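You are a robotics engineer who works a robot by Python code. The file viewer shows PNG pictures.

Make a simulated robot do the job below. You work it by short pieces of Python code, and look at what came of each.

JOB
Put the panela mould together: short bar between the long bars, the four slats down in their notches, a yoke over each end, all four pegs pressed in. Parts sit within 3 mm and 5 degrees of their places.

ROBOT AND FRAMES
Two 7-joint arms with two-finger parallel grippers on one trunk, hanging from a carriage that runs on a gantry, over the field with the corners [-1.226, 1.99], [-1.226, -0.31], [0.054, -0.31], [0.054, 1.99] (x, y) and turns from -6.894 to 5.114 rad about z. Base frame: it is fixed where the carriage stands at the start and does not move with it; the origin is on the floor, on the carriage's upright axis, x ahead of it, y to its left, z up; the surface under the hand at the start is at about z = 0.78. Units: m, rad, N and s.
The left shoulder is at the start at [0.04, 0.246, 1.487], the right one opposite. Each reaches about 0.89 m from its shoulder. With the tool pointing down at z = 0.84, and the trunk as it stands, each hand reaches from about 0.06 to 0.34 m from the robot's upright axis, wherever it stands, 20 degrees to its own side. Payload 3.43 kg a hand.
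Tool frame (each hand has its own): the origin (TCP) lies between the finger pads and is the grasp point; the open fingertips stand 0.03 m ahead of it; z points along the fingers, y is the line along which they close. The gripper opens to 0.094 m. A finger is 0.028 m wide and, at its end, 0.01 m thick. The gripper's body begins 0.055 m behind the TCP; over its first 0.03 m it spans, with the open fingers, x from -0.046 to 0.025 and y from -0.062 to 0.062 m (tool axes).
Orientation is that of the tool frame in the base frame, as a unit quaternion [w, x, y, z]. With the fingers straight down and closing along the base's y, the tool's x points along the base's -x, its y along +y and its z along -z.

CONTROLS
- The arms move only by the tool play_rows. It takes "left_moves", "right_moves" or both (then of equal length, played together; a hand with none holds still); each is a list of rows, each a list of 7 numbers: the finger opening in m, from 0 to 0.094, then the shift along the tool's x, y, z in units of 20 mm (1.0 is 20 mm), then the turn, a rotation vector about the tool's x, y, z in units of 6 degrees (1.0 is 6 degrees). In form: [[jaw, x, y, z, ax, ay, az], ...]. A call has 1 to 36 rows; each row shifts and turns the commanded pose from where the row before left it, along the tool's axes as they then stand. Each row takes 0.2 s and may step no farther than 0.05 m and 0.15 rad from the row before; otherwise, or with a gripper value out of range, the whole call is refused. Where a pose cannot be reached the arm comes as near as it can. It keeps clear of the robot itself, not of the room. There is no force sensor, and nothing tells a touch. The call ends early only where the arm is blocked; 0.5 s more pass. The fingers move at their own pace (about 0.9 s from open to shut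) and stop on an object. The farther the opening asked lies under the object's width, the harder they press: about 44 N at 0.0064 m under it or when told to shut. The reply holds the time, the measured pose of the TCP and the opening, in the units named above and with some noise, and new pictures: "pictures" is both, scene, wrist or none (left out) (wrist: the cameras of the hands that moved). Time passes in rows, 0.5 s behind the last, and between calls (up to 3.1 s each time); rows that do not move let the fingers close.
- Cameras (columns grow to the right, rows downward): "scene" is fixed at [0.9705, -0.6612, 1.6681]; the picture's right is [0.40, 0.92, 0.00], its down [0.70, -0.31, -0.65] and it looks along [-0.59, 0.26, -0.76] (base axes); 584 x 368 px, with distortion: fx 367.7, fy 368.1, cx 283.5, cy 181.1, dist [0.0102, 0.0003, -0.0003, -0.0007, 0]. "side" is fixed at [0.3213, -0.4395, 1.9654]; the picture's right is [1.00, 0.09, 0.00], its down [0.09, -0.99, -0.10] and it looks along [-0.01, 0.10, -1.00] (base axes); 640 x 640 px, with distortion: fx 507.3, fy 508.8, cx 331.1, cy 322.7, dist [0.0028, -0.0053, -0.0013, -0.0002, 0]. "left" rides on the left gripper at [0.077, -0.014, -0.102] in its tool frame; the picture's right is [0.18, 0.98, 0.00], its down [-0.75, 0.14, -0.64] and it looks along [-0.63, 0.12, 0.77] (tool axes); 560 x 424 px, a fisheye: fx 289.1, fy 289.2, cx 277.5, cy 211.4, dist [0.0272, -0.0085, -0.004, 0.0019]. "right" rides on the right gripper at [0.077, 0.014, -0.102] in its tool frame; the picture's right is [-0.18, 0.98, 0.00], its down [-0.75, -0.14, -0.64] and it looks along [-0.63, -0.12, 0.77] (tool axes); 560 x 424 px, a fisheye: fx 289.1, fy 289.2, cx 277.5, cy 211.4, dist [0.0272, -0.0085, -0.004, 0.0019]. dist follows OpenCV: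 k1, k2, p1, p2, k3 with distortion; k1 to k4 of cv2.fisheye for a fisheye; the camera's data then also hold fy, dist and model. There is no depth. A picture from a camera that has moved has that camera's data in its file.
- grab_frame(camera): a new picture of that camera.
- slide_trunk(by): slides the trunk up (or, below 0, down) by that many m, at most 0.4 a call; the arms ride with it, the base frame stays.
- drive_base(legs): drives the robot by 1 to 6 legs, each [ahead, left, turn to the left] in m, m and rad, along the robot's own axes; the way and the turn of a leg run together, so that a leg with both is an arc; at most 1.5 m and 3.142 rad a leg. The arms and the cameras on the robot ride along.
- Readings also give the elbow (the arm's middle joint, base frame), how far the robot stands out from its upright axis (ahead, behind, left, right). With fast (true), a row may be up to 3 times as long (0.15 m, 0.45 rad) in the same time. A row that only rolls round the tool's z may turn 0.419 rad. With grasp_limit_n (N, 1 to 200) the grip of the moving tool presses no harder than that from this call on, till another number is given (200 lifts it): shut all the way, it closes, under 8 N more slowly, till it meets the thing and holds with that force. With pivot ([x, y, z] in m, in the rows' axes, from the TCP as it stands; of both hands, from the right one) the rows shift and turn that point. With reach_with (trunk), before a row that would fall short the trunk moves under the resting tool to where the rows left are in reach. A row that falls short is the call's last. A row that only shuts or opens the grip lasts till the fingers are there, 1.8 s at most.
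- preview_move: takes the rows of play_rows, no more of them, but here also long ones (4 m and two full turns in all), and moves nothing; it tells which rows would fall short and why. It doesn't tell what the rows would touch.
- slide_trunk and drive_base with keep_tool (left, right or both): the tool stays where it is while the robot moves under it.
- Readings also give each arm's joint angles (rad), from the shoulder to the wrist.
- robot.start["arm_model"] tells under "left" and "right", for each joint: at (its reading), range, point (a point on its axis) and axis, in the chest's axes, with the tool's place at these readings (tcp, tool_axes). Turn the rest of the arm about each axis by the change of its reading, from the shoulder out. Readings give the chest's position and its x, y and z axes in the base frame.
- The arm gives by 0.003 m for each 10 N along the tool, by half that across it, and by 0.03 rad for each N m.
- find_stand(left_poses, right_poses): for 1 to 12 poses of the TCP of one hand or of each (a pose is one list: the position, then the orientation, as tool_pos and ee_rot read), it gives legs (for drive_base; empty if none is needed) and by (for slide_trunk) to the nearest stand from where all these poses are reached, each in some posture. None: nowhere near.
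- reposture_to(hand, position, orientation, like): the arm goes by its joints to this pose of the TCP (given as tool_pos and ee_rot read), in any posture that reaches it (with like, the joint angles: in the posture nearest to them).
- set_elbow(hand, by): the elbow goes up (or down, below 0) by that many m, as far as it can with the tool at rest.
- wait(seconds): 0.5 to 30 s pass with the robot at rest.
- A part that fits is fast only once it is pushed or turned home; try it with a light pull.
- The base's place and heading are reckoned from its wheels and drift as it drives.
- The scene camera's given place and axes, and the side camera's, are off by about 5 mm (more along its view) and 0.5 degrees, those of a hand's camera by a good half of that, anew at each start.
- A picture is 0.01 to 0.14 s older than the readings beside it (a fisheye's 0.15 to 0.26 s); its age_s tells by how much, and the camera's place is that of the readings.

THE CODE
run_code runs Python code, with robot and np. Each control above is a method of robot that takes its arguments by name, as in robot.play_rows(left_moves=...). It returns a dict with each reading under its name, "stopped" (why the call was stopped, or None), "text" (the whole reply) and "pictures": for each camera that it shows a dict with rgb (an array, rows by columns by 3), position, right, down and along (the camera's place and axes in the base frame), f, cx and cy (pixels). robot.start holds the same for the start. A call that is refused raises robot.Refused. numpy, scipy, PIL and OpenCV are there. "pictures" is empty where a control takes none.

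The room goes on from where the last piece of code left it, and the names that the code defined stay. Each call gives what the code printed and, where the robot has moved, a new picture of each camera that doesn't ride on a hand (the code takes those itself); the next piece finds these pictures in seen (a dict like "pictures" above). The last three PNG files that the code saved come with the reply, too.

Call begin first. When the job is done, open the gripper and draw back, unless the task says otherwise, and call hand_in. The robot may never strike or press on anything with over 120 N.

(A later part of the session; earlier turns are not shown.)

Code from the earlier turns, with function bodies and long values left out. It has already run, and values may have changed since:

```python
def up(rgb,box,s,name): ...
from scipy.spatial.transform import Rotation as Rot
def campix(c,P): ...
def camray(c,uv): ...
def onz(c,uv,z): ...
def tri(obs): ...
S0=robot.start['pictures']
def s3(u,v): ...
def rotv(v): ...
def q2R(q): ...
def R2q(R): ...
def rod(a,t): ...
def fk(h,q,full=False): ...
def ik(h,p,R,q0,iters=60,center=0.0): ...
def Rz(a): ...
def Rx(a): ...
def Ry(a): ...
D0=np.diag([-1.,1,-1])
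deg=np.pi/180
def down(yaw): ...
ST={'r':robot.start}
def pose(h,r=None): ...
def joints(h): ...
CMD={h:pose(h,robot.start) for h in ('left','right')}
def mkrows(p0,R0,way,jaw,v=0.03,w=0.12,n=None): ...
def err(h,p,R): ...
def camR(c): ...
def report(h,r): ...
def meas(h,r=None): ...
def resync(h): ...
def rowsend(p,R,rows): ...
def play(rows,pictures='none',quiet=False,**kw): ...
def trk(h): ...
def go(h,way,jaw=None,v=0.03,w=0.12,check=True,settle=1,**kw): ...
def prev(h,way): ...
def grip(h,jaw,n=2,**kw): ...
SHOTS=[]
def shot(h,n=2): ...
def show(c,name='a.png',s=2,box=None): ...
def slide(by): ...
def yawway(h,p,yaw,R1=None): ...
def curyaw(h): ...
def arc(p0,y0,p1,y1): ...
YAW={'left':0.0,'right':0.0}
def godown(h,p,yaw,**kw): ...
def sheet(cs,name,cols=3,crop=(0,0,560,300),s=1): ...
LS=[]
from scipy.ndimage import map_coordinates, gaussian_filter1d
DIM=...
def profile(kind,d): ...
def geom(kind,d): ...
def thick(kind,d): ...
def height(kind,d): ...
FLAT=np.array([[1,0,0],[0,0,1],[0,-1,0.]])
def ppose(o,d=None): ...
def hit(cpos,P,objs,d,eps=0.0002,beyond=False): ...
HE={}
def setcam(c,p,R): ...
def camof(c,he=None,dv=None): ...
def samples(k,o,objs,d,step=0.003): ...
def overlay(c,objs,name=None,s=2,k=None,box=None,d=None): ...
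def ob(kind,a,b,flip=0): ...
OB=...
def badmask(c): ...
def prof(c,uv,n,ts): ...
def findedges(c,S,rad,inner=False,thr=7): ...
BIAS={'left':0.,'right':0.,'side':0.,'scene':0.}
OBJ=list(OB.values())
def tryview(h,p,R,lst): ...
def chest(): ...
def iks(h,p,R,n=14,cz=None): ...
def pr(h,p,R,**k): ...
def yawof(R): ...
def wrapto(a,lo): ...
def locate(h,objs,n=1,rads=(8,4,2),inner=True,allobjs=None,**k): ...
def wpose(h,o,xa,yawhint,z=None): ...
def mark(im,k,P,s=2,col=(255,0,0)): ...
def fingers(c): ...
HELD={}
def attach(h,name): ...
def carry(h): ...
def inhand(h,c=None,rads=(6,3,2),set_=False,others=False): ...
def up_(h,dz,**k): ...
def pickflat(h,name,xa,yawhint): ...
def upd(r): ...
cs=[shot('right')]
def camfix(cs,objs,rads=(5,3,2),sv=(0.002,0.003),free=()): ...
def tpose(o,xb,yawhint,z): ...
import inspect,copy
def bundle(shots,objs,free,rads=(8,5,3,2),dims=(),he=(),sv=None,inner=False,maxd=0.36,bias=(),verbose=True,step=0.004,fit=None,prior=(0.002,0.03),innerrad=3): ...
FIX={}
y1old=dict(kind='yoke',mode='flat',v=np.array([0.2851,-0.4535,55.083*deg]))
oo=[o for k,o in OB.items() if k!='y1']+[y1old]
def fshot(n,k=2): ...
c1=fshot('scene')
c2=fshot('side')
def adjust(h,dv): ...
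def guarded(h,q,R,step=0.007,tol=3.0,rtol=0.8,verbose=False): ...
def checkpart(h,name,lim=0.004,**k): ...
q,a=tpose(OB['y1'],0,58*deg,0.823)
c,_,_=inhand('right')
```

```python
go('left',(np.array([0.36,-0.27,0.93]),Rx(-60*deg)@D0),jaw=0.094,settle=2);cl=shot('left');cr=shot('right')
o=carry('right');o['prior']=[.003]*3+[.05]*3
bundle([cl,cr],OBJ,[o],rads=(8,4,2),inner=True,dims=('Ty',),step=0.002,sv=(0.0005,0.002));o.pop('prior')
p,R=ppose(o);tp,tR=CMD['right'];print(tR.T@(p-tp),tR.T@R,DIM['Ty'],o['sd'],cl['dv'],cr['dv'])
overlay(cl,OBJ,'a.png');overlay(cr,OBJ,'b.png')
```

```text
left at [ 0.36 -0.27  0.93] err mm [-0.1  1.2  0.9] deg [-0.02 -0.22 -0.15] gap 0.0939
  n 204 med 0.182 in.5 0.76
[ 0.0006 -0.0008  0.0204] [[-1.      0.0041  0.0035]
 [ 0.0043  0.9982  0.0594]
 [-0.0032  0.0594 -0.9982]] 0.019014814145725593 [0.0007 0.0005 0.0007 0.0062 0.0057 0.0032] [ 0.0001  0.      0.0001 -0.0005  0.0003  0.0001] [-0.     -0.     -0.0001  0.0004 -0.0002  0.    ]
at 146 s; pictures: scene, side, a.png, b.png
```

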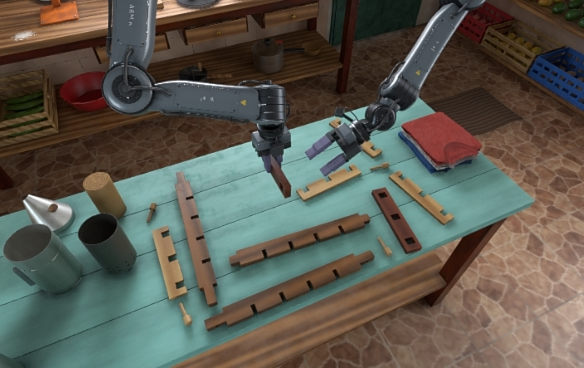

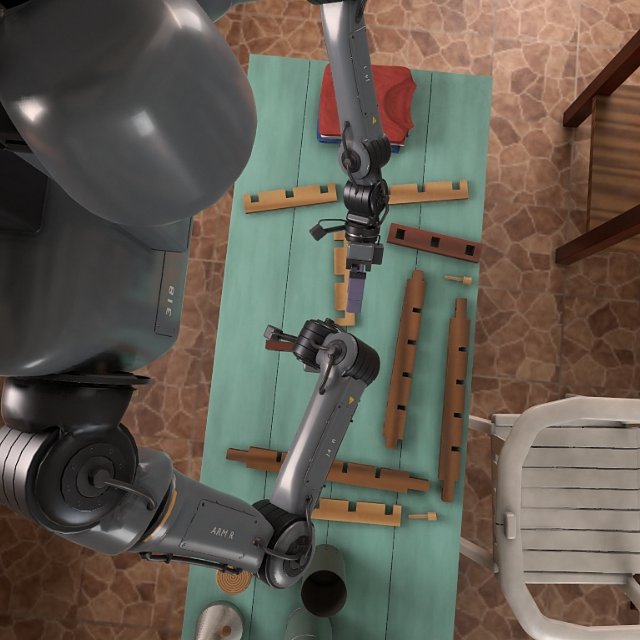

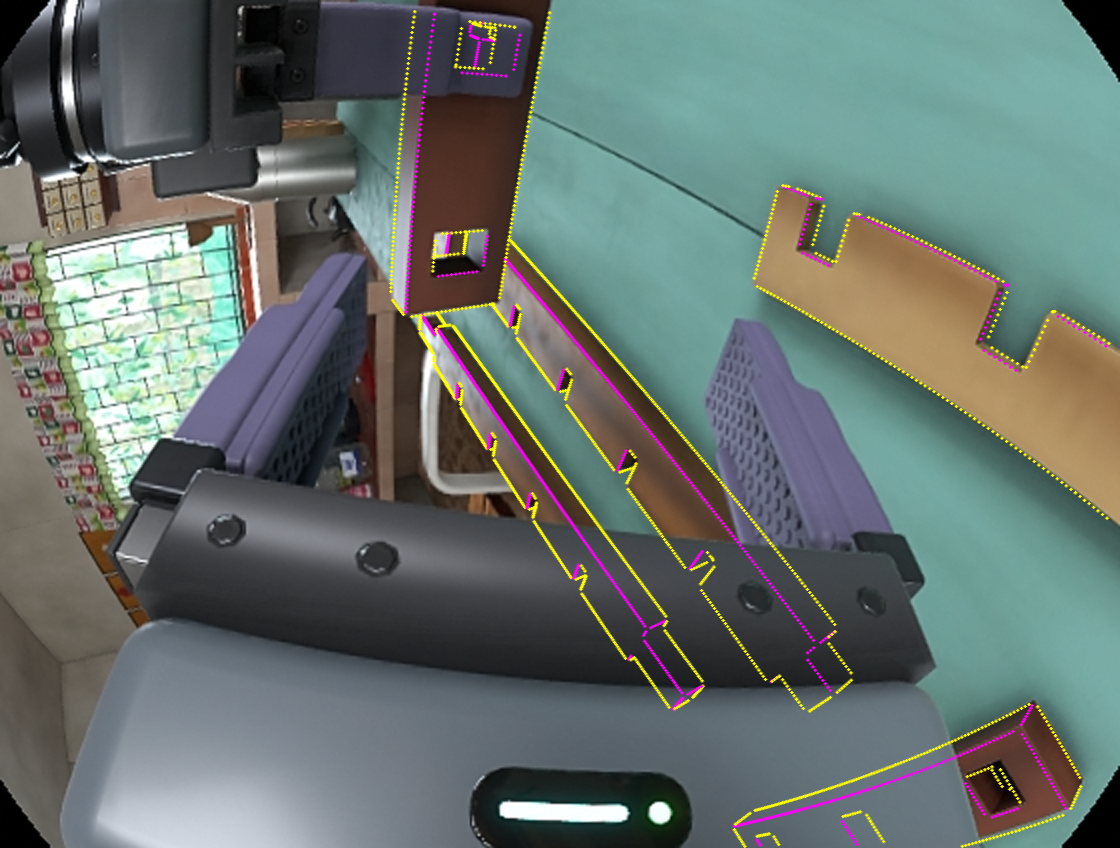

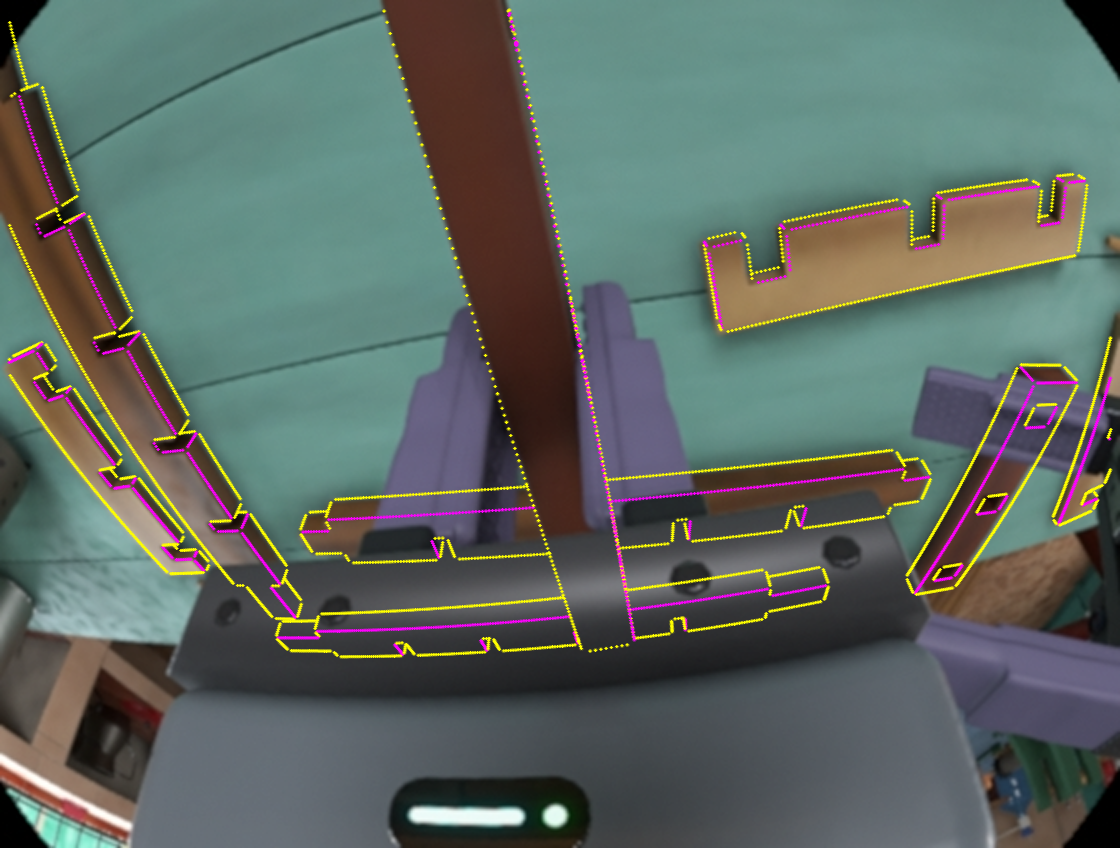

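```python
st=[c for c in SHOTS if c['h']=='right' and 'cmd' in c and abs(c['cmd'][0][0]-0.24)<0.006 and c['jaw']>0.04]
print([(c['id'],c['cmd'][0]) for c in st])
ys=dict(kind='yoke',mode='stand',v=np.array([0.2389,-0.4625,1.0239]))
DIM['Ty']=0.018
for c in st:
    o=copy.deepcopy(ys);DIM['Ty']=0.018;bundle([c],[o],[o],rads=(4,2),dims=('Ty',),step=0.002);print(o['v'],DIM['Ty'])
DIM['Ty']=0.018
for cc in ([cr],[cl,cr]):
    o=carry('right');o['prior']=[.001,.002,.0007,.05,.005,.05]
    for c in cc:c.pop('dv',None)
    bundle(cc,OBJ,[o],rads=(6,4,2),step=0.002,sv=(0.0005,0.002));o.pop('prior')
    p,R=ppose(o);tp,tR=CMD['right'];print(tR.T@(p-tp),Rot.from_matrix(tR.T@R@HELD['right']['R'].T).as_rotvec()/deg,o['sd'])
overlay(cr,OBJ,'a.png',6,box=(180,0,320,170));overlay(st[-1],[ys],'b.png',6,box=(180,0,320,170))
```

```text
[(50, array([ 0.2438, -0.4546,  0.872 ])), (53, array([ 0.2389, -0.4625,  0.86  ])), (54, array([ 0.2384, -0.4613,  0.823 ]))]
  n 213 med 0.446 in.5 0.54
[ 0.2385 -0.4617  1.0221] 0.01872493678855572
  n 202 med 0.522 in.5 0.49
[ 0.2385 -0.4625  1.0206] 0.019160909351837948
  n 140 med 0.152 in.5 0.86
[ 0.2397 -0.4616  1.0187] 0.0179546751307497
  n 62 med 0.174 in.5 0.84
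[-0.0016 -0.0007  0.02  ] [ 2.2888  0.0539 -0.2897] [0.001  0.0005 0.0007 0.0063 0.0049 0.0037]
  n 137 med 0.154 in.5 0.9
[-0.0003 -0.0011  0.0206] [ 2.1095  0.1    -0.1651] [0.0006 0.0005 0.0005 0.006  0.0043 0.0038]
at 146 s; pictures: a.png, b.png
```

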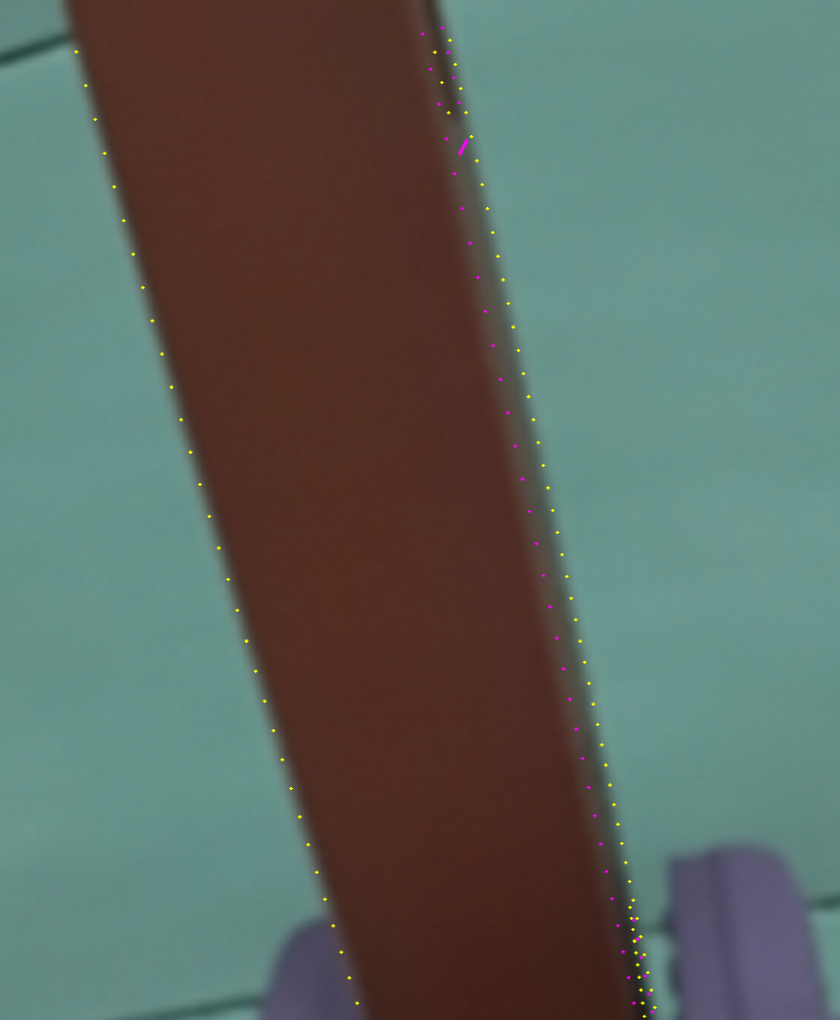

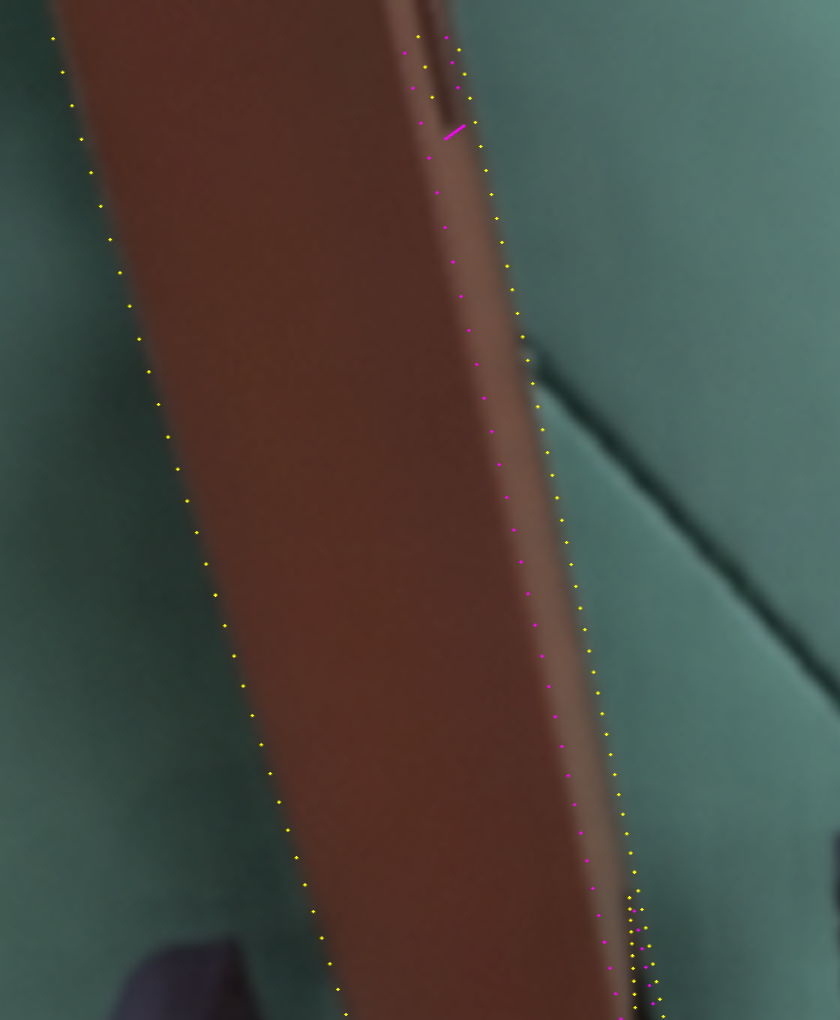

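```python
DIM.update(Ty=0.018,T=0.018,Ts=0.010)
HELD['right'].update(p=tR.T@(p-tp),R=tR.T@R)
go('left',(np.array([0.33,-0.15,0.93]),D0),jaw=0.07,quiet=True);YAW['left']=0
def toolfor(h,p,R):
    H=HELD[h];tR=R@H['R'].T;return np.array(p)-tR@H['p'],tR
def release(h,mode,jaw,n=2):
    o=carry(h);p,R=ppose(o);grip(h,jaw,n=n);HELD.pop(h)
    a=np.arctan2(R[1,0],R[0,0]);o.update(mode=mode,v=np.array([p[0],p[1],a]));o.pop('R0',None)
godown('right',(0.2,-0.48,0.89),60*deg,v=0.02,quiet=True);godown('right',(0.11,-0.48,0.87),90*deg,v=0.02)
p,R=ppose(carry('right'));a=np.arctan2(R[1,0],R[0,0]);print(a/deg)
q,Rt=toolfor('right',[0.11,-0.48,DIM['z0']+0.0225+0.012],Rz(90*deg));go('right',(q,Rt),v=0.015);print(joints('right'))
c=shot('right');overlay(c,OBJ,'a.png')
guarded('right',q-[0,0,0.012],Rt,step=0.004,verbose=True)
release('right','stand',0.045);up_('right',0.05,v=0.015);c=locate('right',[OB['y1']]);overlay(c,OBJ,'b.png')
```

```text
right at [ 0.11 -0.48  0.87] err mm [ 1.7  1.7 -0.3] deg [-0.17 -0.18 -0.03] gap 0.0217
90.23229009293534
right at [ 0.1097 -0.4803  0.8353] err mm [ 0.8  2.5 -1.8] deg [ 0.08 -0.25  0.06] gap 0.0217
[ 0.66   0.653 -2.197  1.906 -0.442 -0.969  0.873]
right at [ 0.1097 -0.4803  0.8313] err mm [ 0.7  2.3 -1.1] deg [ 0.1  -0.17  0.09] gap 0.0217
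right at [ 0.1097 -0.4803  0.8273] err mm [ 0.8  2.3 -1.2] deg [-0.02 -0.22  0.04] gap 0.0217
right at [ 0.1097 -0.4803  0.8233] err mm [ 0.6  1.5 -0.4] deg [-0.04 -0.19  0.1 ] gap 0.0217
right guarded to [ 0.1097 -0.4803  0.8233] err [ 0.62  1.5  -0.36 -0.04 -0.19  0.1 ]
right at [ 0.1097 -0.4803  0.8233] err mm [ 1.1  1.9 -0.3] deg [-0.01 -0.22  0.07] gap 0.0447
right at [ 0.1097 -0.4803  0.8733] err mm [-0.2  0.7 -0.4] deg [-0.07 -0.3   0.1 ] gap 0.0447
  n 237 med 0.602 in.5 0.43
   yoke [ 0.1092 -0.4795] 89.63 moved [-0.8  0.5] -0.37 sd [0.09 1.87 1.33]
at 158 s; pictures: scene, side, a.png, b.png
```

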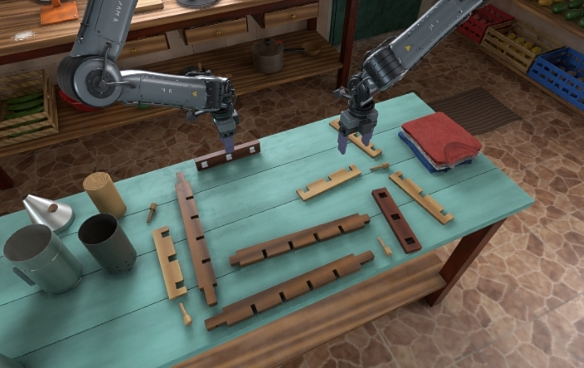

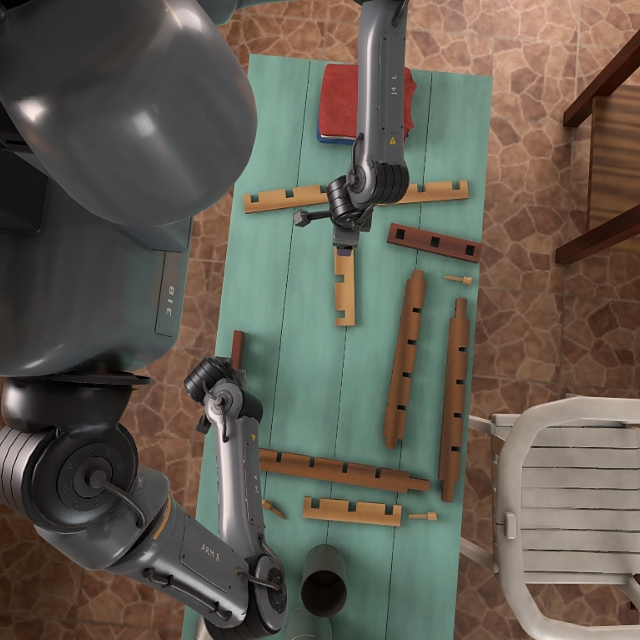

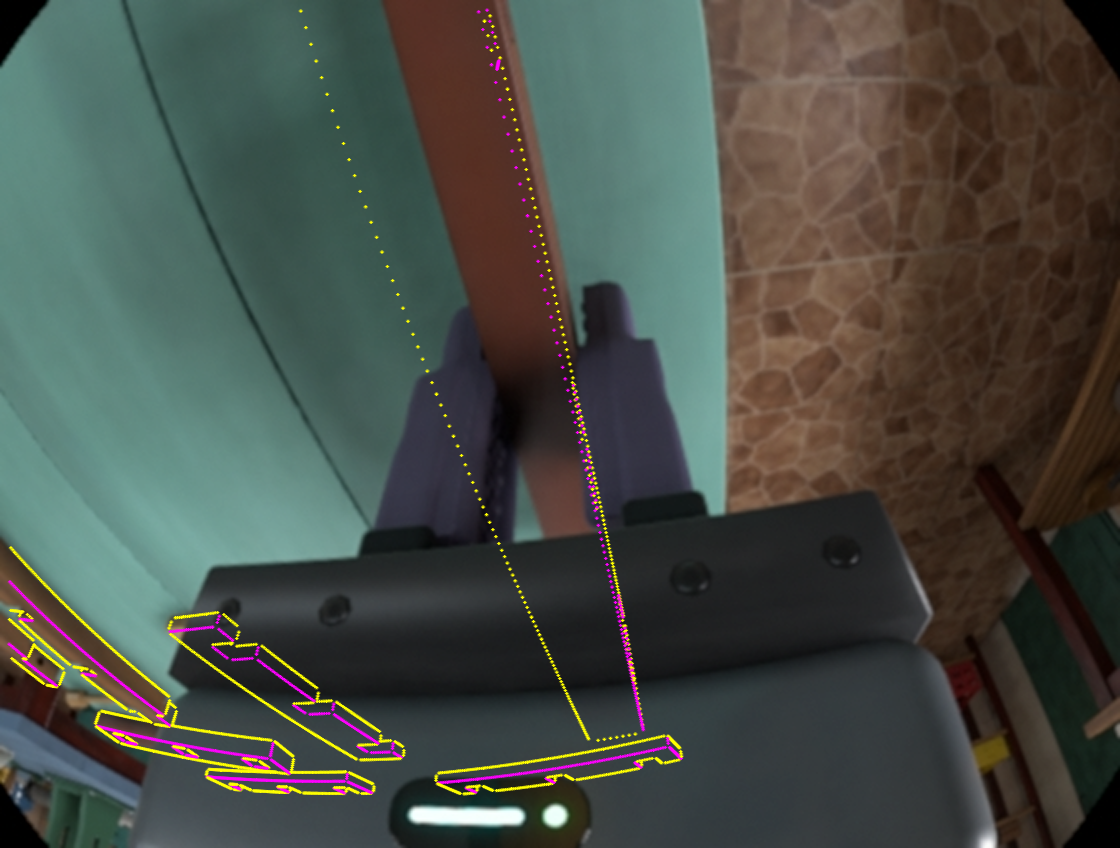

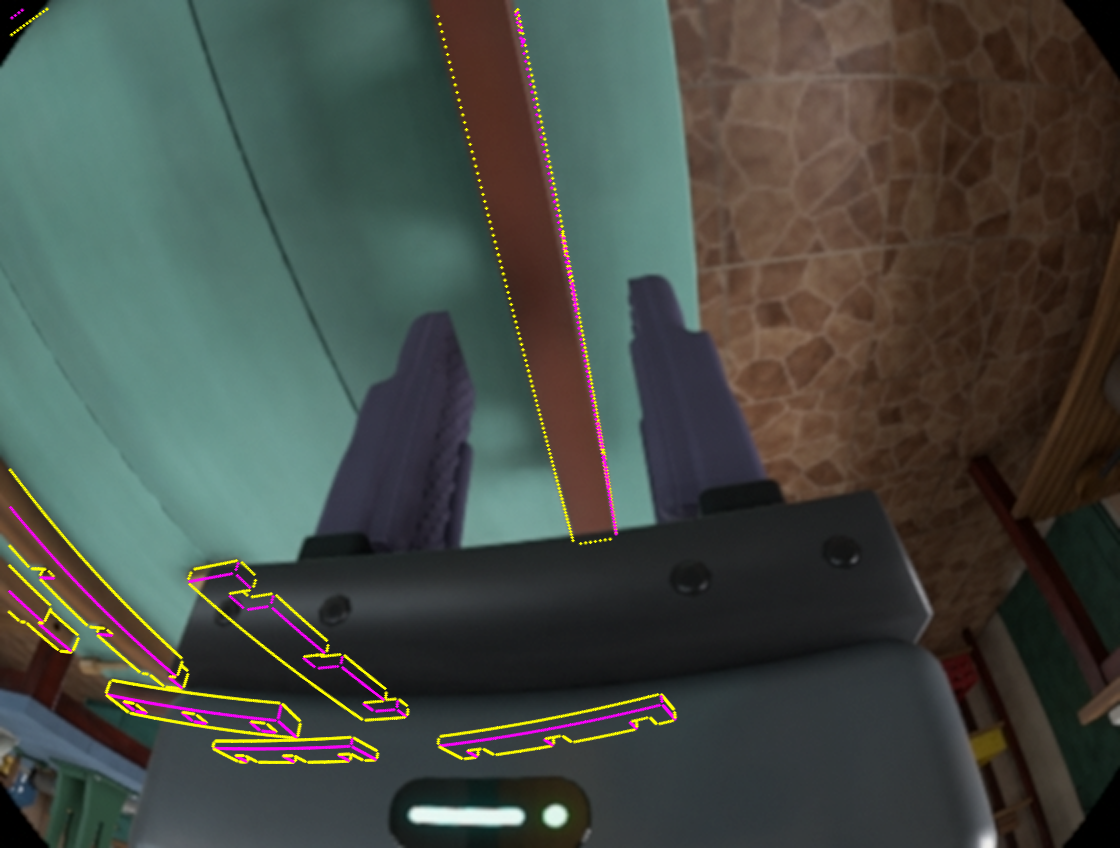

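```python
from scipy.spatial import cKDTree
_samples0=samples
def samples(k,o,objs,d,step=0.003):
    S=_samples0(k,o,objs,d,step);m=len(S['uv']);S['near']=np.full(m,99.);S['front']=np.ones(m,bool)
    if m<3:return S
    D=_samples0(k,o,objs,d,0.001) if step>0.0011 else S
    if len(D['uv'])<3:return S
    T=cKDTree(D['uv'])
    for i,js in enumerate(T.query_ball_point(S['uv'],6.5)):
        js=np.array([j for j in js if D['ei'][j]!=S['ei'][i]],int)
        if len(js)==0:continue
        js=js[np.abs(D['n'][js]@S['n'][i])>0.9]
        if len(js)==0:continue
        dd=np.abs((D['uv'][js]-S['uv'][i])@S['n'][i]);j=dd.argmin();S['near'][i]=dd[j];S['front'][i]=S['dist'][i]<D['dist'][js[j]]
    return S
def findedges(c,S,rad,inner=False,thr=7):
    if len(S['uv'])==0:
        S['teal']=np.zeros(0,bool);return np.zeros(0,bool),np.zeros((0,2))
    st=.25;pad=4;ts=np.arange(-rad-pad,rad+pad+.01,st);uv,n=S['uv'],S['n'];tn=np.stack([-n[:,1],n[:,0]],1)
    I=(prof(c,uv,n,ts)+prof(c,uv+tn,n,ts)+prof(c,uv-tn,n,ts))/3
    G=gaussian_filter1d(I,0.7/st,axis=1,order=1)/st;Is=gaussian_filter1d(I,0.5/st,axis=1)
    wd=(Is[...,0]-Is[...,1])/(Is[...,0]+Is[...,1]+25)
    k=int(2.25/st);m=int(pad/st);idx=np.arange(m,len(ts)-m)
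    wi=wd[:,idx-k];wo=wd[:,idx+k];dc=Is[:,idx+k]-Is[:,idx-k];dn=np.linalg.norm(dc,axis=2)
    g=(G[:,idx]*dc).sum(2)/(dn+1e-6)
    teal=(wi>0.035)&(wo<-0.06)
    sc=np.where(teal&S['sil'][:,None],g,0)
    if inner:
        ww=(np.maximum(wi,wo)>0.04)&(np.minimum(wi,wo)>-0.04)&(g>thr*.5)
        sc=np.maximum(sc,np.where(ww,g*.7,0))
    pk=np.zeros_like(sc,bool);pk[:,1:-1]=(g[:,1:-1]>=g[:,:-2])&(g[:,1:-1]>g[:,2:])
    sc=sc*pk*np.exp(-.5*(ts[idx]/(rad*1.0))**2)
    j=sc.argmax(1);r=np.arange(len(j));ok=sc[r,j]>thr*.35;j=np.clip(j,1,len(idx)-2)
    a,b,cc=g[r,j-1],g[r,j],g[r,j+1];t=ts[idx][j]+st*np.clip(.5*(a-cc)/(a-2*b+cc-1e-9),-1,1)
    F=uv+t[:,None]*n;bad=badmask(c);H,W=bad.shape
    for X in(F,uv):ok&=~bad[np.clip(np.round(X[:,1]).astype(int),0,H-1),np.clip(np.round(X[:,0]).astype(int),0,W-1)]
    ok&=(F[:,0]>3)&(F[:,1]>3)&(F[:,0]<W-4)&(F[:,1]<H-4)
    if 'cmd' in c and rad<=3:
        lim=3.0 if c['h']=='left' else 4.0
        ok&=(S['near']>lim)|(S['near']<0.7)
    S['teal']=teal[r,j]
    return ok,F
def pickflat(h,name,xa,yawhint,jaw=0.07,ztip=0.0015,lift=0.065):
    o=OB[name];q,a=wpose(h,o,xa,yawhint,DIM['z0']+0.03+ztip)
    godown(h,np.r_[q[:2],0.87],a,jaw=jaw,settle=2,quiet=True);checkpart(h,name)
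    q,a=wpose(h,o,xa,yawhint,DIM['z0']+0.03+ztip);zl=DIM['z0']+0.03+thick(o['kind'],DIM)+0.006
    go(h,(np.r_[q[:2],zl],down(a)),v=0.015,quiet=True);checkpart(h,name)
    q,a=wpose(h,o,xa,yawhint,DIM['z0']+0.03+ztip);guarded(h,q,down(a),step=0.006);c=checkpart(h,name)
    r=grip(h,0.0);attach(h,name)
    if not 0.040<r[h+'_finger_gap']<0.049: raise RuntimeError('bad grip')
    up_(h,0.012,v=0.006,quiet=True);up_(h,lift-0.012,v=0.02)
    return inhand(h)
godown('right',(0.2,-0.55,0.92),60*deg,quiet=True)
c,_,_=pickflat('left','s2',0.035,-90*deg);overlay(c,OBJ,'a.png')
```

```text
n 212 med 0.204 in.5 0.9
   slat [ 0.3382 -0.2236] -83.59 moved [ 1.  -0.4] -0.13 sd [0.11 0.09 1.89]
  n 189 med 0.143 in.5 0.92
   slat [ 0.3391 -0.2226] -83.5 moved [1. 1.] 0.09 sd [0.08 0.09 1.46]
left guarded to [ 0.3431 -0.2574  0.8116] err [ 0.03  0.02 -0.26 -0.37 -0.02 -0.16]
  n 160 med 0.736 in.5 0.44
   slat [ 0.3377 -0.2224] -83.37 moved [-1.4  0.3] 0.13 sd [0.08 0.09 1.99]
left at [ 0.3431 -0.2574  0.8116] err mm [-0.3  0.6 -0.5] deg [-0.31 -0.09  0.28] gap 0.0439
left at [ 0.3431 -0.2574  0.8766] err mm [-0.4  0.7 -0.1] deg [-0.22 -0.01  0.22] gap 0.0439
  n 123 med 0.131 in.5 0.84
  in hand [34.14 -0.18 27.02] d [-1.28  1.19  0.52] drot [-0.42  0.12 -0.08] sd [0.11 0.22 0.45] [0.23 1.17 0.15]
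at 169 s; pictures: scene, side, a.png
```

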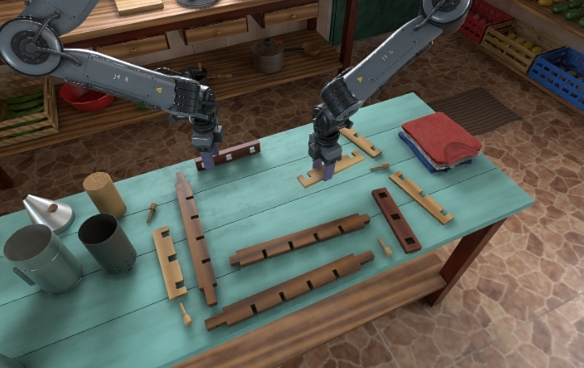

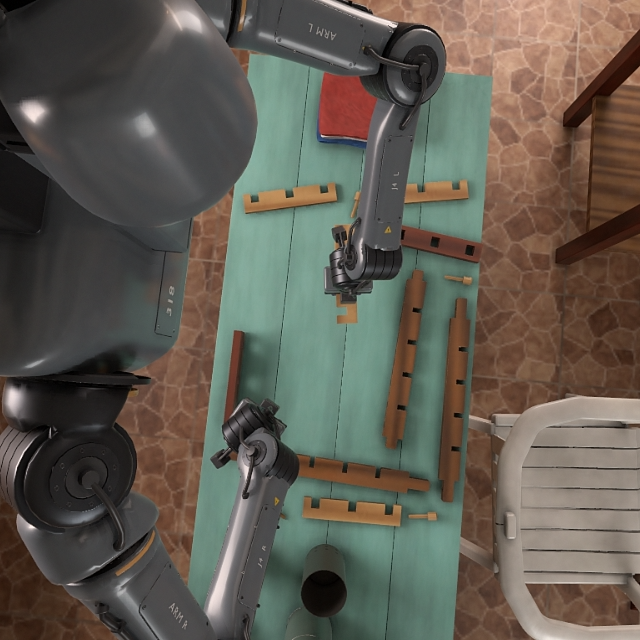

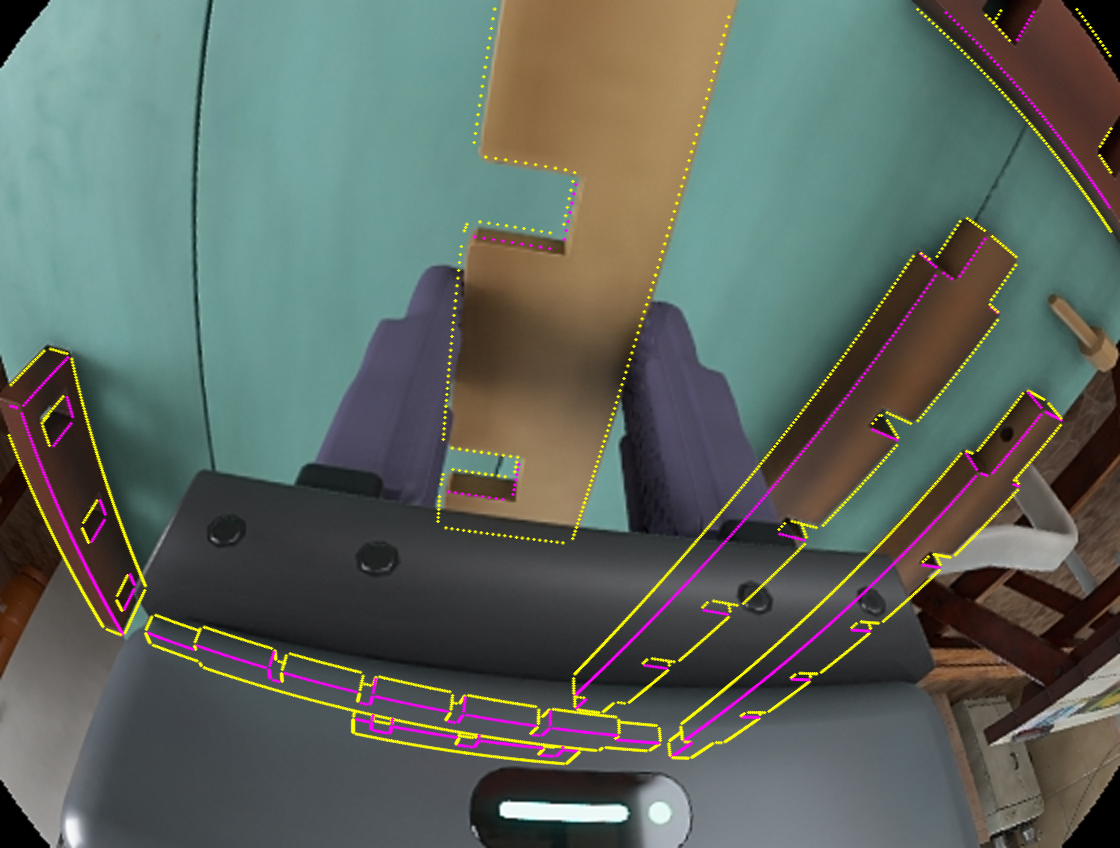

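```python
inhand('left',c,set_=True)
def putflat(h,xy,yaw,jaw=0.07):
    o=carry(h);p,R=ppose(o);s=np.sign(R[2,1]);zc=DIM['z0']+thick(o['kind'],DIM)/2
    Rp=Rz(yaw)@FLAT
    assert np.sign(Rp[2,1])==s
    q,Rt=toolfor(h,[xy[0],xy[1],zc],Rp)
    go(h,(np.r_[q[:2],CMD[h][0][2]],Rt),v=0.025,quiet=True);go(h,(q+[0,0,0.012],Rt),v=0.015,quiet=True);guarded(h,q+[0,0,0.0003],Rt,step=0.006)
    release(h,'flat',jaw);up_(h,0.05,v=0.02,quiet=True)
putflat('left',(0.11,-0.235),-90*deg);c=locate('left',[OB['s2']]);print(joints('left'))
godown('left',(0.47,-0.30,0.87),-90*deg)
base=CMD['left'];cs=[]
seq=[(0,0,0),(.5,0,0),(1,0,0),(1.5,0,0),(2,0,0),(1.5,0,0),(1,0,0),(.5,0,0),(0,0,0),(0,.5,0),(0,1,0),(0,1.5,0),(0,2,0),(0,1,0),(0,0,0),(0,0,-2),(0,0,-4),(0,0,-6),(0,0,-10),(0,0,0),(0,0,10),(0,0,0),(0,0,10),(0,0,0)]
for s in seq:
    go('left',(base[0]+np.array(s)*1e-3,base[1]),quiet=True);cs.append(shot('left'))
bundle(cs,OBJ,[],fit=[OB[k] for k in('short','longB','y1','s2','y2')],rads=(4,2),sv=(0.003,0.006),inner=True,step=0.004)
for s,c in zip(seq,cs):print(s,'vis',np.round(c['dv'][:3]*1000,2),np.round(c['dv'][3:]/deg,2),'| meas',np.round((c['meas'][0]-c['cmd'][0])*1000,1),np.round(Rot.from_matrix(c['meas'][1]@c['cmd'][1].T).as_rotvec()/deg,2))
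```

```text
n 123 med 0.131 in.5 0.84
  in hand [34.14 -0.18 27.02] d [-1.28  1.19  0.52] drot [-0.42  0.12 -0.08] sd [0.11 0.22 0.45] [0.23 1.17 0.15]
left guarded to [ 0.1103 -0.2691  0.8125] err [-0.32 -0.16 -0.04 -0.27  0.18  0.04]
left at [ 0.1103 -0.2691  0.8125] err mm [-0.8 -0.4  0.3] deg [-0.31  0.21  0.02] gap 0.07
  n 208 med 0.433 in.5 0.59
   slat [ 0.1095 -0.2329] -89.89 moved [-0.5  2.1] 0.11 sd [0.1  0.14 1.93]
[ 0.695  0.173 -2.126  1.798 -1.044 -0.984  1.597]
left at [ 0.47 -0.3   0.87] err mm [2.5 2.9 1.9] deg [-0.01  0.16  0.36] gap 0.07
  n 5612 med 0.131 in.5 0.89
(0, 0, 0) vis [0.66 2.68 1.64] [-0.2   0.07  0.29] | meas [2.3 2.6 2. ] [-0.04  0.09  0.32]
(0.5, 0, 0) vis [0.12 2.39 1.6 ] [-0.17  0.06  0.31] | meas [-0.1  1.5  0.2] [-0.1   0.22  0.26]
(1, 0, 0) vis [-0.78  1.62  0.65] [-0.18  0.08  0.28] | meas [1.2 0.7 1.2] [-0.06  0.12  0.27]
(1.5, 0, 0) vis [-0.46  1.25  1.66] [-0.19  0.08  0.29] | meas [0.7 0.7 1.2] [-0.06  0.13  0.27]
(2, 0, 0) vis [-0.6   1.16  1.52] [-0.17  0.07  0.3 ] | meas [ 0.7 -0.5  0.2] [-0.09  0.13  0.31]
(1.5, 0, 0) vis [0.44 0.67 0.73] [-0.2   0.09  0.29] | meas [1.  0.  0.1] [-0.09  0.15  0.31]
(1, 0, 0) vis [0.79 0.77 0.74] [-0.18  0.08  0.3 ] | meas [0.8 0.3 0.5] [-0.08  0.13  0.28]
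(0.5, 0, 0) vis [0.53 1.15 0.58] [-0.14  0.08  0.32] | meas [1.3 0.3 0.5] [-0.08  0.13  0.28]
(0, 0, 0) vis [1.02 1.12 0.54] [-0.17  0.06  0.29] | meas [1.2 0.  0.3] [-0.05  0.06  0.35]
(0, 0.5, 0) vis [-0.18  0.4   0.48] [-0.18  0.05  0.29] | meas [0.8 0.4 0.6] [-0.08  0.13  0.29]
(0, 1, 0) vis [0.14 0.5  0.6 ] [-0.18  0.07  0.29] | meas [ 0.8 -0.2  0.6] [-0.08  0.13  0.29]
(0, 1.5, 0) vis [ 0.14 -0.    0.6 ] [-0.19  0.08  0.28] | meas [1.9 0.8 0.1] [-0.04  0.12  0.28]
(0, 2, 0) vis [0.51 0.43 0.55] [-0.22  0.07  0.28] | meas [1.9 0.2 0.1] [-0.05  0.12  0.28]
(0, 1, 0) vis [0.32 1.37 0.82] [-0.19  0.07  0.29] | meas [1.6 0.4 1.7] [-0.04  0.09  0.33]
(0, 0, 0) vis [0.16 1.27 1.67] [-0.18  0.05  0.28] | meas [1.7 0.5 1.6] [-0.05  0.08  0.31]
(0, 0, -2) vis [0.01 0.76 3.22] [-0.2   0.06  0.29] | meas [0.5 0.9 1.3] [-0.06  0.19  0.32]
(0, 0, -4) vis [-0.01  0.69  3.12] [-0.22  0.05  0.29] | meas [ 0.6 -0.1  0.7] [-0.09  0.19  0.3 ]
(0, 0, -6) vis [-0.32  0.22  1.29] [-0.17  0.09  0.3 ] | meas [1.1 0.2 0.9] [-0.07  0.12  0.34]
(0, 0, -10) vis [-0.89 -0.16  0.87] [-0.21  0.12  0.26] | meas [ 1.2 -0.2  0.8] [-0.09  0.17  0.29]
(0, 0, 0) vis [1.11 1.03 0.42] [-0.16 -0.03  0.3 ] | meas [ 2.1  0.7 -0.1] [-0.03  0.09  0.36]
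(0, 0, 10) vis [ 0.39  0.45 -0.55] [-0.18  0.01  0.29] | meas [ 1.2 -0.1 -0.5] [-0.06  0.11  0.28]
(0, 0, 0) vis [ 0.65  0.37 -0.23] [-0.17  0.11  0.3 ] | meas [ 2.  -0.2 -0.3] [-0.03  0.14  0.33]
(0, 0, 10) vis [ 0.27  0.09 -1.56] [-0.21  0.04  0.27] | meas [ 0.4 -1.1  0. ] [-0.1   0.13  0.23]
(0, 0, 0) vis [-0.94  1.07  0.41] [-0.19  0.12  0.29] | meas [ 0.6  0.6 -0.2] [-0.04  0.19  0.28]
at 194 s; pictures: scene, side
```

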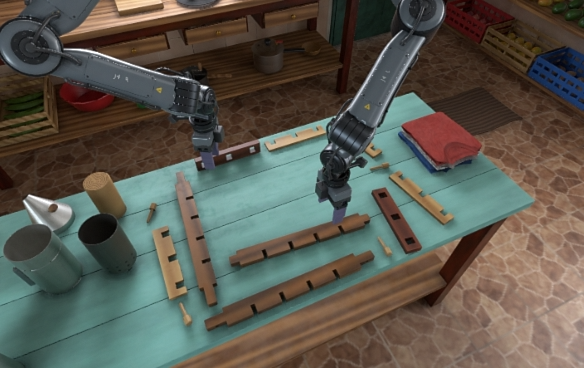

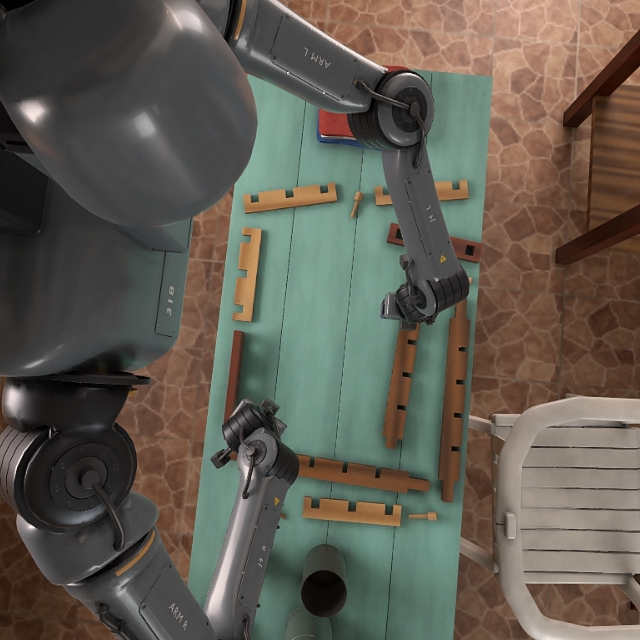

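```python
_shot0=shot
def shot(h,n=2):
    if not ST.get('rest') is ST['r']:
        upd(robot.wait(seconds=0.6));ST['rest']=ST['r']
    return _shot0(h,n)
cs=[];ck=[]
seq=[(0,0,0),(.5,0,0),(1,0,0),(1.5,0,0),(2,0,0),(1.5,0,0),(1,0,0),(.5,0,0),(0,0,0),(0,.5,0),(0,1,0),(0,1.5,0),(0,2,0),(0,1,0),(0,0,0),(0,0,-2),(0,0,-4),(0,0,-6),(0,0,-10),(0,0,0),(0,0,10),(0,0,0),(0,0,10),(0,0,0),(0,0,-3),(0,0,-6),(0,0,-9)]
for s in seq:
    r=go('left',(base[0]+np.array(s)*1e-3,base[1]),quiet=True);t0=r['clock'];cs.append(shot('left'));ck.append((t0,ST['r']['clock'],ST['r']['chest position']))
bundle(cs,OBJ,[],fit=[OB[k] for k in('short','longB','y1','s2','y2')],rads=(4,2),sv=(0.003,0.006),inner=True,step=0.004)
for s,c,k in zip(seq,cs,ck):print(s,'vis',np.round(c['dv'][:3]*1000,2),np.round(c['dv'][3:]/deg,2),'| meas',np.round((c['meas'][0]-c['cmd'][0])*1000,1),np.round(Rot.from_matrix(c['meas'][1]@c['cmd'][1].T).as_rotvec()/deg,2),k)
```

```text
n 6355 med 0.134 in.5 0.89
(0, 0, 0) vis [-0.13  1.2   0.27] [-0.21  0.08  0.27] | meas [1.3 1.1 0.2] [-0.07  0.11  0.34] (194.2, 194.8, [0.045, -0.3055, 1.4698])
(0.5, 0, 0) vis [-0.68  1.12  0.22] [-0.2   0.06  0.27] | meas [0.8 1.1 0.2] [-0.07  0.11  0.34] (195.3, 195.9, [0.045, -0.3055, 1.4698])
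(1, 0, 0) vis [-0.27  0.64  0.26] [-0.18  0.07  0.28] | meas [ 0.8 -0.3  0.5] [-0.07  0.08  0.27] (196.4, 197.0, [0.045, -0.3055, 1.4698])
(1.5, 0, 0) vis [-0.74  0.72  0.2 ] [-0.18  0.07  0.29] | meas [ 0.3 -0.3  0.5] [-0.07  0.08  0.27] (197.5, 198.1, [0.045, -0.3055, 1.4698])
(2, 0, 0) vis [-0.68  0.71  0.1 ] [-0.19  0.07  0.29] | meas [ 0.3 -0.3  0.4] [-0.08  0.1   0.26] (198.8, 199.4, [0.045, -0.3055, 1.4698])
(1.5, 0, 0) vis [-0.15  0.65  0.09] [-0.18  0.06  0.29] | meas [ 0.8 -0.3  0.4] [-0.08  0.1   0.26] (199.9, 200.5, [0.045, -0.3055, 1.4698])
(1, 0, 0) vis [0.3  0.69 0.05] [-0.2   0.04  0.29] | meas [ 1.3 -0.3  0.4] [-0.08  0.1   0.26] (201.0, 201.6, [0.045, -0.3055, 1.4698])
(0.5, 0, 0) vis [-0.17  0.31  0.75] [-0.2   0.09  0.29] | meas [ 1.  -0.5  0.7] [-0.09  0.11  0.29] (202.2, 202.8, [0.045, -0.3055, 1.4698])
(0, 0, 0) vis [0.3  0.27 0.76] [-0.19  0.08  0.29] | meas [ 1.5 -0.5  0.7] [-0.09  0.11  0.29] (203.2, 203.8, [0.045, -0.3055, 1.4698])
(0, 0.5, 0) vis [ 0.32 -0.22  0.77] [-0.2   0.08  0.28] | meas [ 1.5 -1.   0.7] [-0.09  0.11  0.29] (204.3, 204.9, [0.045, -0.3055, 1.4698])
(0, 1, 0) vis [0.33 0.83 0.73] [-0.21  0.08  0.28] | meas [1.7 0.6 0.2] [-0.07  0.15  0.33] (205.5, 206.1, [0.045, -0.3055, 1.4698])
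(0, 1.5, 0) vis [0.25 0.33 0.75] [-0.21  0.08  0.28] | meas [1.6 0.1 0.2] [-0.07  0.15  0.33] (206.6, 207.2, [0.045, -0.3055, 1.4698])
(0, 2, 0) vis [-0.63  0.22  0.53] [-0.19  0.07  0.29] | meas [ 0.1 -0.8  1. ] [-0.06  0.1   0.26] (207.7, 208.3, [0.045, -0.3055, 1.4698])
(0, 1, 0) vis [0.28 0.83 0.73] [-0.21  0.09  0.28] | meas [1.3 0.7 0.9] [-0.07  0.15  0.33] (208.8, 209.4, [0.045, -0.3055, 1.4698])
(0, 0, 0) vis [-0.06  0.83  1.66] [-0.17  0.08  0.3 ] | meas [1.1 0.6 1. ] [-0.07  0.15  0.32] (209.9, 210.5, [0.045, -0.3055, 1.4698])
(0, 0, -2) vis [0.03 0.98 0.36] [-0.2   0.1   0.27] | meas [1.1 0.9 0.4] [-0.03  0.13  0.29] (211.1, 211.7, [0.045, -0.3055, 1.4698])
(0, 0, -4) vis [0.14 1.03 1.27] [-0.18  0.06  0.29] | meas [ 1.3 -0.   1.2] [-0.09  0.14  0.33] (212.2, 212.8, [0.045, -0.3055, 1.4698])
(0, 0, -6) vis [-0.2   0.62  0.07] [-0.14  0.07  0.31] | meas [0.8 0.3 0.1] [-0.05  0.12  0.3 ] (213.5, 214.1, [0.045, -0.3055, 1.4698])
(0, 0, -10) vis [-0.47  0.37  0.36] [-0.2   0.09  0.29] | meas [ 0.7 -0.7  0.8] [-0.12  0.09  0.28] (214.9, 215.5, [0.045, -0.3055, 1.4698])
(0, 0, 0) vis [0.11 0.83 0.49] [-0.18  0.05  0.29] | meas [0.7 0.4 0.5] [-0.04  0.09  0.29] (216.1, 216.7, [0.045, -0.3055, 1.4698])
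(0, 0, 10) vis [0.74 1.02 0.85] [-0.21  0.08  0.27] | meas [1.9 0.3 0.6] [-0.07  0.11  0.33] (217.3, 217.9, [0.045, -0.3055, 1.4698])
(0, 0, 0) vis [-0.33  1.35  1.02] [-0.18  0.05  0.3 ] | meas [0.9 0.7 1.6] [-0.08  0.1   0.24] (218.4, 219.0, [0.045, -0.3055, 1.4698])
(0, 0, 10) vis [-0.17  1.42  1.37] [-0.2   0.04  0.29] | meas [0.9 0.9 1.1] [-0.07  0.13  0.31] (219.7, 220.3, [0.045, -0.3055, 1.4701])
(0, 0, 0) vis [-0.59  1.7   1.01] [-0.19  0.06  0.28] | meas [0.3 1.5 1. ] [-0.06  0.11  0.33] (220.9, 221.5, [0.045, -0.3055, 1.4701])
(0, 0, -3) vis [-0.92  0.79  1.17] [-0.21  0.1   0.28] | meas [-0.1  0.3  1.1] [-0.07  0.11  0.29] (222.1, 222.7, [0.045, -0.3055, 1.4701])
(0, 0, -6) vis [-0.58  0.79  0.73] [-0.19  0.08  0.29] | meas [0.9 0.2 1.3] [-0.09  0.08  0.28] (223.2, 223.8, [0.045, -0.3055, 1.4701])
(0, 0, -9) vis [-0.63  0.82  0.75] [-0.22  0.09  0.27] | meas [0.7 0.4 0.3] [-0.06  0.07  0.3 ] (224.3, 224.9, [0.045, -0.3055, 1.4701])
at 225 s; pictures: scene, side
```

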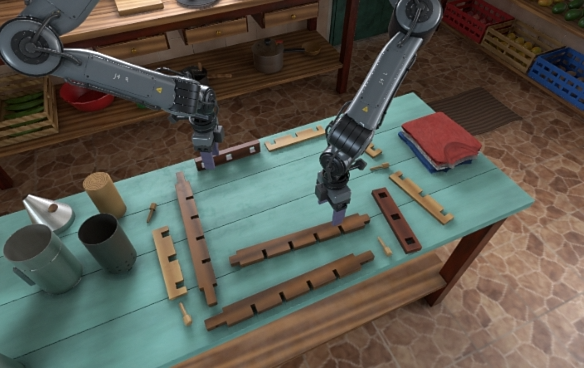

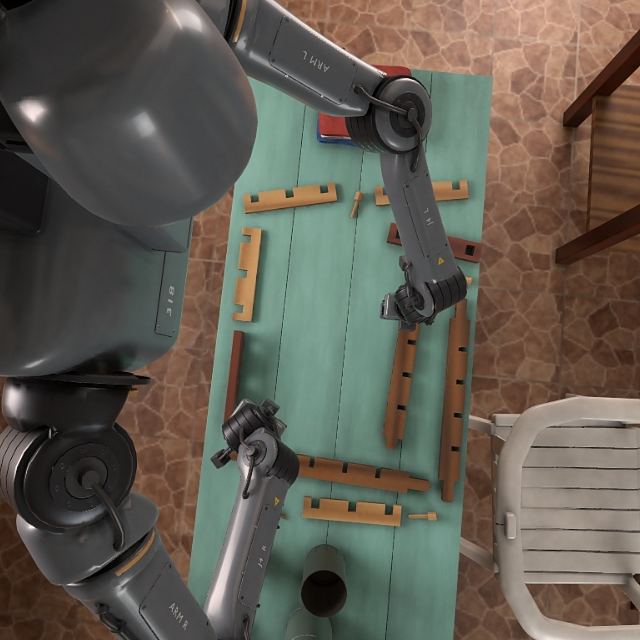

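```python
godown('left',(0.42,-0.2,0.92),-60*deg,quiet=True);godown('left',(0.30,-0.10,0.95),0,jaw=0.05);print(joints('left'))
godown('right',(0.4,-0.45,0.9),86*deg,quiet=True)
c,pl,Rl=pickflat('right','short',0.0,86*deg);print(Rl,joints('right'));overlay(c,OBJ,'a.png')
```

```text
left at [ 0.3  -0.1   0.95] err mm [-0.3 -2.6 -0. ] deg [0.02 0.09 0.3 ] gap 0.0498
[ 0.833  0.857 -1.655  2.063 -1.173 -0.716  2.656]
  n 267 med 0.209 in.5 0.79
   short [ 0.4924 -0.3944] -94.14 moved [ 0.  -0.8] 0.02 sd [0.08 0.12 1.17]
  n 205 med 0.284 in.5 0.73
   short [ 0.4925 -0.3954] -94.14 moved [ 0.1 -1. ] 0.01 sd [0.08 0.1  1.47]
right guarded to [ 0.4925 -0.3954  0.8116] err [-1.08  1.17  0.55 -0.11 -0.22  0.03]
  n 167 med 0.258 in.5 0.83
   short [ 0.4932 -0.3953] -94.04 moved [0.7 0.1] 0.1 sd [0.08 0.09 1.48]
right at [ 0.4925 -0.3954  0.8116] err mm [-0.7  1.3  0.6] deg [-0.03 -0.31  0.02] gap 0.0441
right at [ 0.4925 -0.3954  0.8766] err mm [-0.2  1.1  1.4] deg [-0.01 -0.31 -0.05] gap 0.0441
  n 118 med 0.123 in.5 0.93
  in hand [-0.37 -0.08 23.11] d [-0.25  0.63  0.61] drot [-0.52 -0.57 -0.07] sd [0.17 0.18 0.39] [0.22 1.08 0.09]
[[ 0.9999 -0.01   -0.0029]
 [-0.0028  0.0091 -1.    ]
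 [ 0.01    0.9999  0.009 ]] [ 1.03   0.25  -1.796  1.147 -1.019 -0.335  0.934]
at 242 s; pictures: scene, side, a.png
```

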